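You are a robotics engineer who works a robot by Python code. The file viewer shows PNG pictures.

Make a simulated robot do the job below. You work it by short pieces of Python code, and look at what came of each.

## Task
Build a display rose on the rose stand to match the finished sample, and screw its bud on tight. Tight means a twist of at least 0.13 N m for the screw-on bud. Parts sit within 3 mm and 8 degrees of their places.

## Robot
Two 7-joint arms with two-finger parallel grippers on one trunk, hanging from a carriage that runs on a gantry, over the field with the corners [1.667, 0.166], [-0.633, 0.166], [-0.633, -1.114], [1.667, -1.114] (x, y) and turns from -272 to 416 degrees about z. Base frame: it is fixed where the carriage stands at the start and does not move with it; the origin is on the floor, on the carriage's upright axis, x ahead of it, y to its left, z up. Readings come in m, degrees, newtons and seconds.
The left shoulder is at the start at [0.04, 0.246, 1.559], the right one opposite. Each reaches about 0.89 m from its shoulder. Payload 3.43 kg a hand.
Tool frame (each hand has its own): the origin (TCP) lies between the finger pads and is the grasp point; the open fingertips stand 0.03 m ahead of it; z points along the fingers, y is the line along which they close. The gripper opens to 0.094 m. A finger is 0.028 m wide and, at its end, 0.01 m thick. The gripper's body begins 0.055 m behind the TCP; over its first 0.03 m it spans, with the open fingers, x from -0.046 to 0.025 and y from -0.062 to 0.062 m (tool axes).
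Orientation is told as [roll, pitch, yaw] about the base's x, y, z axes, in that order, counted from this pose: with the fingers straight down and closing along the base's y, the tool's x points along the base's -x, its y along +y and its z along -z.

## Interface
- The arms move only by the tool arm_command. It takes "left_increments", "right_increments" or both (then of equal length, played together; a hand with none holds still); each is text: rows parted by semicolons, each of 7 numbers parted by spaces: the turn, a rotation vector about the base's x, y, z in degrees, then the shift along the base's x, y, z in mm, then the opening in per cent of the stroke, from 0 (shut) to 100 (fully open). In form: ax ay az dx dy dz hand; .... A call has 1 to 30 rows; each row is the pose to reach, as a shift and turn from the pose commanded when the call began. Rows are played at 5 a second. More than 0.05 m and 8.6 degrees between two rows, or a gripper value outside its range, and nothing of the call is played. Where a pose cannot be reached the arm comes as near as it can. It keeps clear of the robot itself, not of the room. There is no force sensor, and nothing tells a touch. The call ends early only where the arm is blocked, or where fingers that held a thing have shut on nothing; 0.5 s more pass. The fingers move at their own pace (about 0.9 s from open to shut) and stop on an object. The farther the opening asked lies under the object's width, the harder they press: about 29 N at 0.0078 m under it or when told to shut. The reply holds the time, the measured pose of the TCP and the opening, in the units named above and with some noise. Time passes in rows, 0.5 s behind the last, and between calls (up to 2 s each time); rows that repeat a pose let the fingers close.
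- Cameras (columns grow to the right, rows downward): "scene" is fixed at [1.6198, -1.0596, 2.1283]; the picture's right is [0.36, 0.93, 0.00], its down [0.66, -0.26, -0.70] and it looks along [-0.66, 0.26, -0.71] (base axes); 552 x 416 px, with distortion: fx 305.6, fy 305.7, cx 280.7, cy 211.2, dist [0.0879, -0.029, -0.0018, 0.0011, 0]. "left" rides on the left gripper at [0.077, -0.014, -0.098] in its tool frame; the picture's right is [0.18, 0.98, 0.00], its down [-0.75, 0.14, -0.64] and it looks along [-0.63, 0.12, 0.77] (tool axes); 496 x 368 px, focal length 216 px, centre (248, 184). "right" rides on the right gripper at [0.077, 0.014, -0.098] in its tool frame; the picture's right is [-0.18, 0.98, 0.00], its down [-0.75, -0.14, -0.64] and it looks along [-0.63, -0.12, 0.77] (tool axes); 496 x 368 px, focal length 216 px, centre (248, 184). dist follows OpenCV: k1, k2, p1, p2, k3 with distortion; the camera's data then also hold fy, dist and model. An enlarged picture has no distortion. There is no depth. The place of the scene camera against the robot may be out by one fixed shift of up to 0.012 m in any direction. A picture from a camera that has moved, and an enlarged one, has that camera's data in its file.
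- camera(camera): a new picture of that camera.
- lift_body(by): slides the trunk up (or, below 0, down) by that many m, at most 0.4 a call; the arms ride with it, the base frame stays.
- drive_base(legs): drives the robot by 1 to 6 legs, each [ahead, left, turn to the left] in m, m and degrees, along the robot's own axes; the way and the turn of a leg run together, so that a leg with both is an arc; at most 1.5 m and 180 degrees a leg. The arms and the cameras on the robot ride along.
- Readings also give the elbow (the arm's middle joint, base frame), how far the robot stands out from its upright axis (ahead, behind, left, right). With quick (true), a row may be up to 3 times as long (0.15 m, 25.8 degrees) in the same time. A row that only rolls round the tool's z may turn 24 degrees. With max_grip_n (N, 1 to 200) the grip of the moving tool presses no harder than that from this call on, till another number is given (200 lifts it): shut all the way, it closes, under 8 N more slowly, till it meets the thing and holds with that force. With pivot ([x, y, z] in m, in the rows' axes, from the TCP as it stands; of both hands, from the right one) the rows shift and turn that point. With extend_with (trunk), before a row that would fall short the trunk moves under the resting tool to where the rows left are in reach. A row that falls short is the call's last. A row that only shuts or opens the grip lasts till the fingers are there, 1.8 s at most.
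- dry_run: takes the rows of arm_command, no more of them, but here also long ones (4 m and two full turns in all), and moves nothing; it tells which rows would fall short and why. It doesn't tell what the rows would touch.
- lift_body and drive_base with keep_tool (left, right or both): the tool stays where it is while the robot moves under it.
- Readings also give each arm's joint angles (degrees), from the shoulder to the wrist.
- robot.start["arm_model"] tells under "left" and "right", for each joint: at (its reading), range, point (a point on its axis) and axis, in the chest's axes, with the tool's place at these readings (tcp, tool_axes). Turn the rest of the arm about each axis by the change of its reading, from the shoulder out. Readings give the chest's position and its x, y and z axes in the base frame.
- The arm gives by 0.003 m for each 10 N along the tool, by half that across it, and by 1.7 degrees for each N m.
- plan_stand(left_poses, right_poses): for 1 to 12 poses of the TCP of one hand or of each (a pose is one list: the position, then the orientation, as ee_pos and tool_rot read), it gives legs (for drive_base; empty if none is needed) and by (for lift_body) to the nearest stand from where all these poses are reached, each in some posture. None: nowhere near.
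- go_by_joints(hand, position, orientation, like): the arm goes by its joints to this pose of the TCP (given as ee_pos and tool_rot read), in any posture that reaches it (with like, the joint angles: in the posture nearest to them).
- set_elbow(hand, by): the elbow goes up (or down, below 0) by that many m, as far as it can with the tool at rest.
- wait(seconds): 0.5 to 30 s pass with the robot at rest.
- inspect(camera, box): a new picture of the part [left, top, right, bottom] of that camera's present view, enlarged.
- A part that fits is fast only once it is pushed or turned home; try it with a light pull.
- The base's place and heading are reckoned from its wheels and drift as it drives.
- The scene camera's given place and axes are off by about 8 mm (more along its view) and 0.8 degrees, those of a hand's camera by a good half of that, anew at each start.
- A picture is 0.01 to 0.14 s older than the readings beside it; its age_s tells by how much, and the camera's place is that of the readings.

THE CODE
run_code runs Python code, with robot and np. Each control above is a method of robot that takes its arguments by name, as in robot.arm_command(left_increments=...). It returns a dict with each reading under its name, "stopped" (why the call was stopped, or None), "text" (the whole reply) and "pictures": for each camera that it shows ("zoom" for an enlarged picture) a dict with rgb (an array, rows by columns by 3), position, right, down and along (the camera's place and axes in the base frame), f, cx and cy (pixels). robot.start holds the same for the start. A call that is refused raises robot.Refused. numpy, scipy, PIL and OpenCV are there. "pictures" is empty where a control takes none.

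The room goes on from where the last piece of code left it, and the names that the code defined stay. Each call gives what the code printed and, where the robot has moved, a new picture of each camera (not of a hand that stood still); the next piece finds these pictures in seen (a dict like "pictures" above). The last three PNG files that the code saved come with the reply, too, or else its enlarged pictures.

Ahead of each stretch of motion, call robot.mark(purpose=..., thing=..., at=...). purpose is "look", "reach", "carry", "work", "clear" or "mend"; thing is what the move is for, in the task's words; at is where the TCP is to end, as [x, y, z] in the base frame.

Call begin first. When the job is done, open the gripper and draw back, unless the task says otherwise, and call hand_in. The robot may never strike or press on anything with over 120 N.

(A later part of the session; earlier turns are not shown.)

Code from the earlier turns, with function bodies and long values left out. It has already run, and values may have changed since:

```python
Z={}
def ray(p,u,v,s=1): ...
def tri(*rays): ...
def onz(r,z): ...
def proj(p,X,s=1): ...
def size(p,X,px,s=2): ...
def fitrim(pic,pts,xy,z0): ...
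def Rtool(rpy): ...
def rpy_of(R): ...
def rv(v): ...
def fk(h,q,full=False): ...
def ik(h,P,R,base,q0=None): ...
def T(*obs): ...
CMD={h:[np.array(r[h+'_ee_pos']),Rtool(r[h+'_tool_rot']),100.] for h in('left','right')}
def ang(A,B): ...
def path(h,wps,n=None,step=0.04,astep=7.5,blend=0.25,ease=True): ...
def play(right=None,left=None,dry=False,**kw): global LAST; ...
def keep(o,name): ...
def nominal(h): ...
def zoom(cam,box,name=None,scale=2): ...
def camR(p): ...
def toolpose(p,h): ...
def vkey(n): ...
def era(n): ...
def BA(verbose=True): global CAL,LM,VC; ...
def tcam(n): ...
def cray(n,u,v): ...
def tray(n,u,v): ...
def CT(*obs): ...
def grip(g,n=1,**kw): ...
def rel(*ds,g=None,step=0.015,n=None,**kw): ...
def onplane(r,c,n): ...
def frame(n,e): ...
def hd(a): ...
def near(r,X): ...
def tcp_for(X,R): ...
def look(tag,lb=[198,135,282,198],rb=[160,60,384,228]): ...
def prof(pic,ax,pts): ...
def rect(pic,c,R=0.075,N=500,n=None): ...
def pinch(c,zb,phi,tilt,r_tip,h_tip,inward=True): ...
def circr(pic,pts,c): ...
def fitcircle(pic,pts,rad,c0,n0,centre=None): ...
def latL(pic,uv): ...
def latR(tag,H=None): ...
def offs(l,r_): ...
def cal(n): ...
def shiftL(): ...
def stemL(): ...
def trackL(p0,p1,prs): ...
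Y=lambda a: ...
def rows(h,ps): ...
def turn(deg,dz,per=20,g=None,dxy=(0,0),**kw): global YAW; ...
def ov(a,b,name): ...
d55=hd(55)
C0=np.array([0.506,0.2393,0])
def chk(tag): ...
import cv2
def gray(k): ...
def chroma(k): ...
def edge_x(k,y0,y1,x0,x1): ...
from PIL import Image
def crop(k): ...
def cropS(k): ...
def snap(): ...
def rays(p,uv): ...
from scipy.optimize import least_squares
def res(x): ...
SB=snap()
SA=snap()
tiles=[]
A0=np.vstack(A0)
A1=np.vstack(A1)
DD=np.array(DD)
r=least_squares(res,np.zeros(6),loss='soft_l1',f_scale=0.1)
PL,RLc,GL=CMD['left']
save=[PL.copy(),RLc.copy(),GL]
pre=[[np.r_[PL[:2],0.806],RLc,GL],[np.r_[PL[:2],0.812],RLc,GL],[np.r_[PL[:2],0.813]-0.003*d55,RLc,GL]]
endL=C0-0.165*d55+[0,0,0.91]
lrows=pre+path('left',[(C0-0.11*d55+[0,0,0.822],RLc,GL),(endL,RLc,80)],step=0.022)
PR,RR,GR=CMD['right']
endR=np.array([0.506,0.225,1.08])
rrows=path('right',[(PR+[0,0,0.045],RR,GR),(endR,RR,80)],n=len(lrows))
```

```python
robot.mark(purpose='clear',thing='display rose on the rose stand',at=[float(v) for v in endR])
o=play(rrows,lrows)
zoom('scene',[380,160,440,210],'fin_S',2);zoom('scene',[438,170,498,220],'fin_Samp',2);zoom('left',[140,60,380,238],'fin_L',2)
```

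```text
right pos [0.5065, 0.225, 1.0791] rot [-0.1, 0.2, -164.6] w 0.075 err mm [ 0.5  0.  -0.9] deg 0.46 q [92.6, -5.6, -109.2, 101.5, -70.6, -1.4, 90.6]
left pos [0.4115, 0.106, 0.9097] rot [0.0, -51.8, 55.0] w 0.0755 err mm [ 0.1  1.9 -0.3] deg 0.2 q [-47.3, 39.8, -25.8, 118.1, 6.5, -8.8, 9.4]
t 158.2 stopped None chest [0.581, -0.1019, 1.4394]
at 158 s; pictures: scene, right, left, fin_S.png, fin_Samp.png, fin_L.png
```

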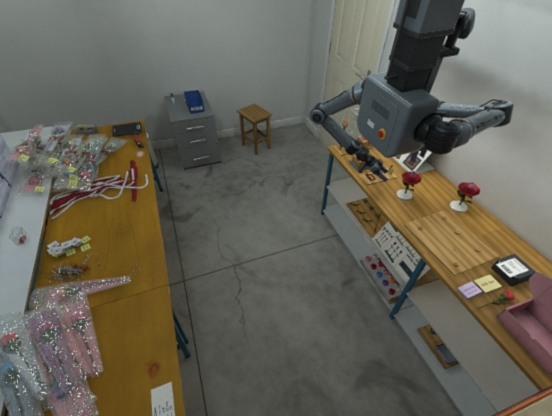

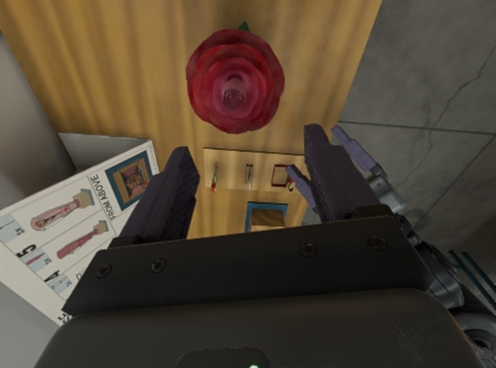

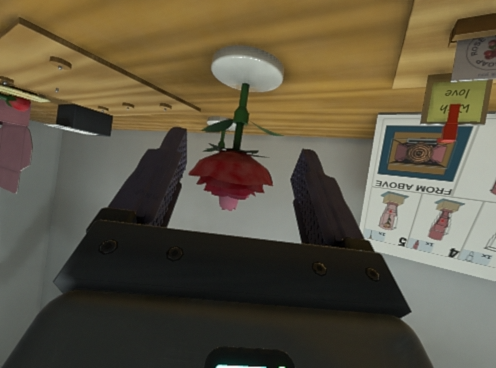

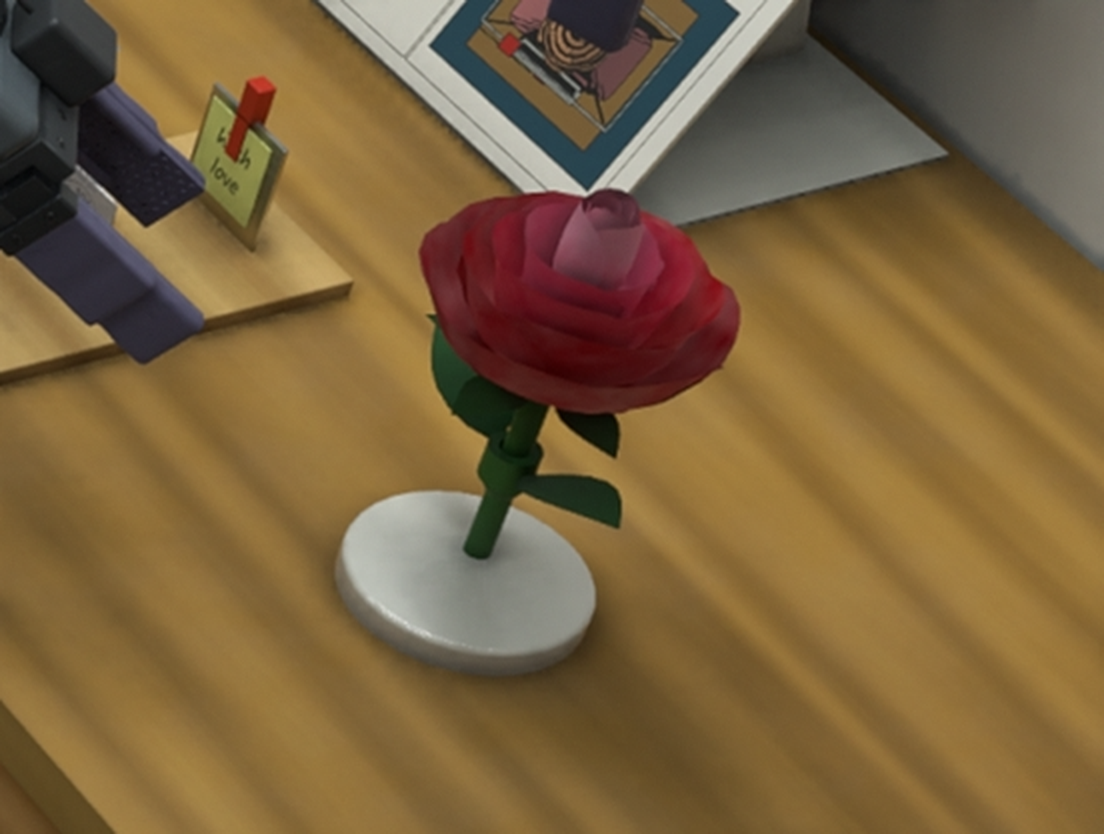

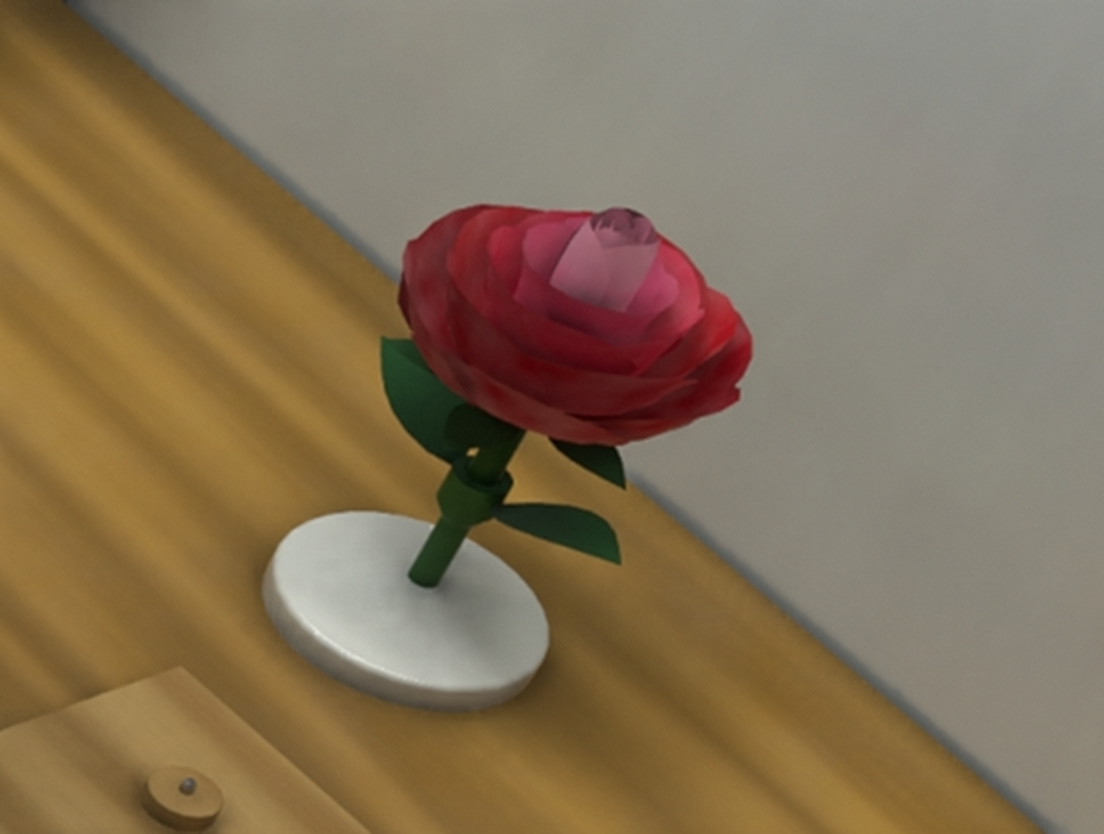

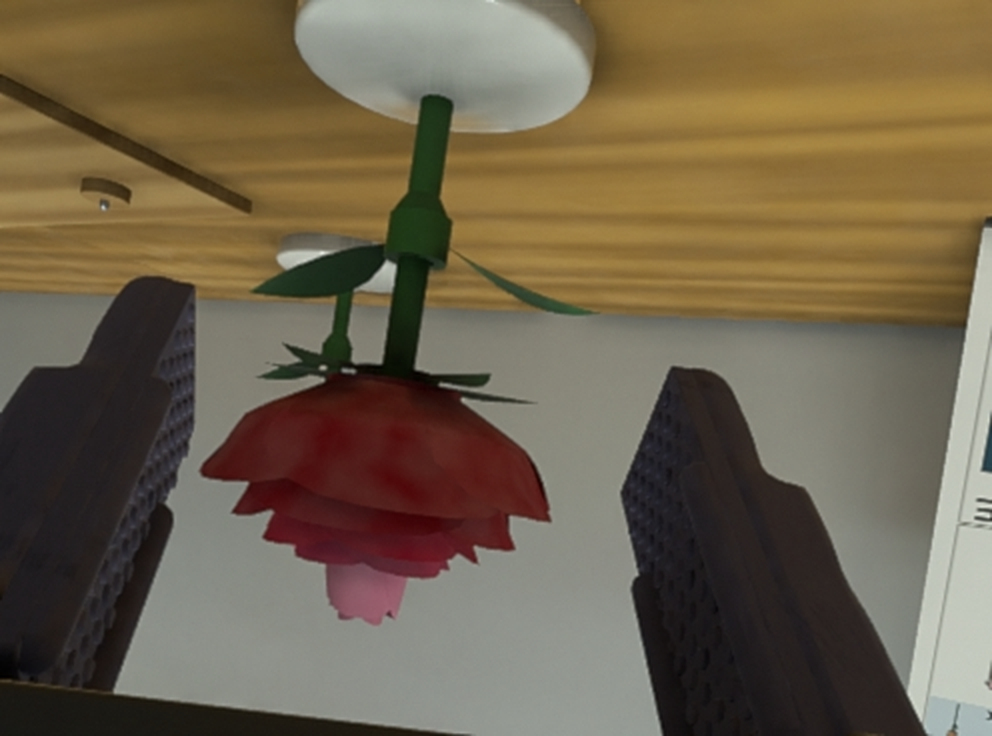

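```python
for k,foot,pts in (('fin_S',(478,551),[(611,208),(516,450)]),('fin_Samp',(424,579),[(622,226),(483,476)])):
    p=Z[k];c=np.array(p['position']);d=rays(p,np.array([foot])/2)[0];F=c+d*(0.787-c[2])/d[2];out=[]
    for q in pts:
        e=rays(p,np.array([q])/2)[0];x,rs,_,_=np.linalg.lstsq(np.c_[e,-np.array([0,0,1.])],F-c,rcond=None);out.append((round(x[1]*1000,1),round(float(np.sqrt(rs[0]))*1000,1)))
    print(k,F,'height above foot, off-axis (mm):',out)
zoom('scene',[400,200,510,283],'fin_tray',2);zoom('right',[150,10,320,137],'fin_R',2);zoom('scene',[325,125,445,215],'fin_W',2)
```

```text
fin_S [0.5189 0.2326 0.787 ] height above foot, off-axis (mm): [(np.float64(168.5), 0.6), (np.float64(51.6), 0.2)]
fin_Samp [0.7279 0.4669 0.787 ] height above foot, off-axis (mm): [(np.float64(169.9), 0.2), (np.float64(52.1), 0.3)]
at 158 s; pictures: fin_tray.png, fin_R.png, fin_W.png
```

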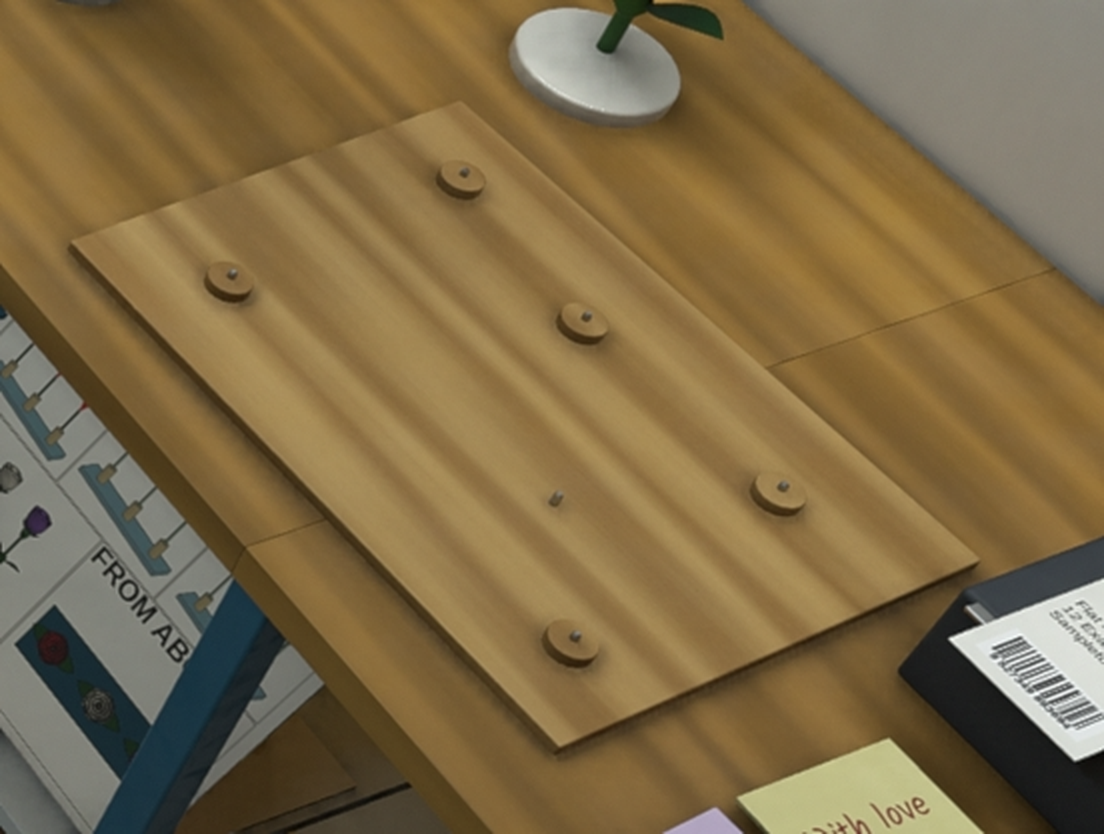

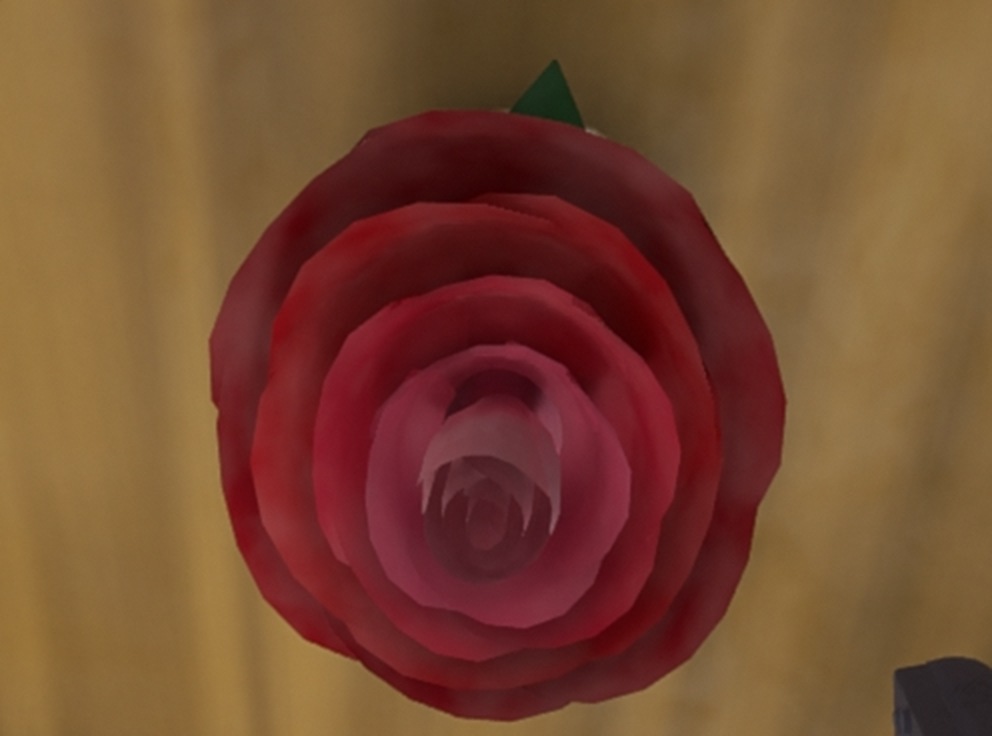

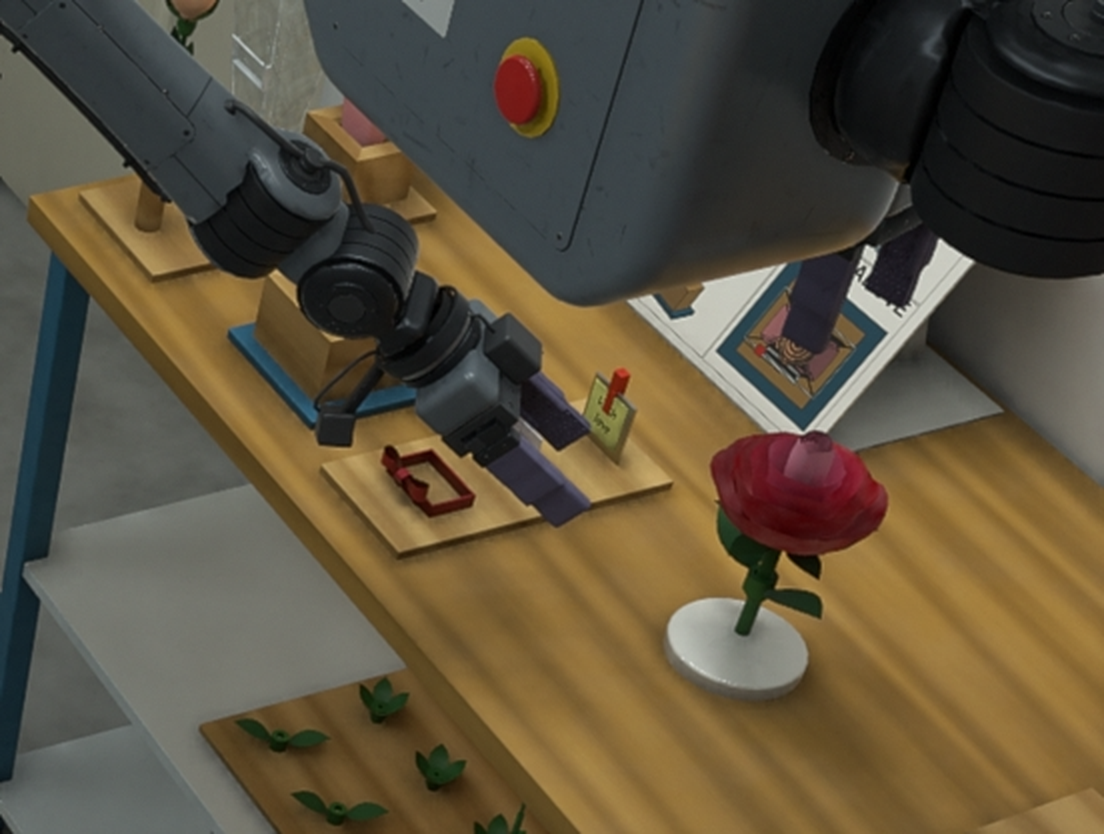

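Request:
hand_in()

```text
Handed in.
```

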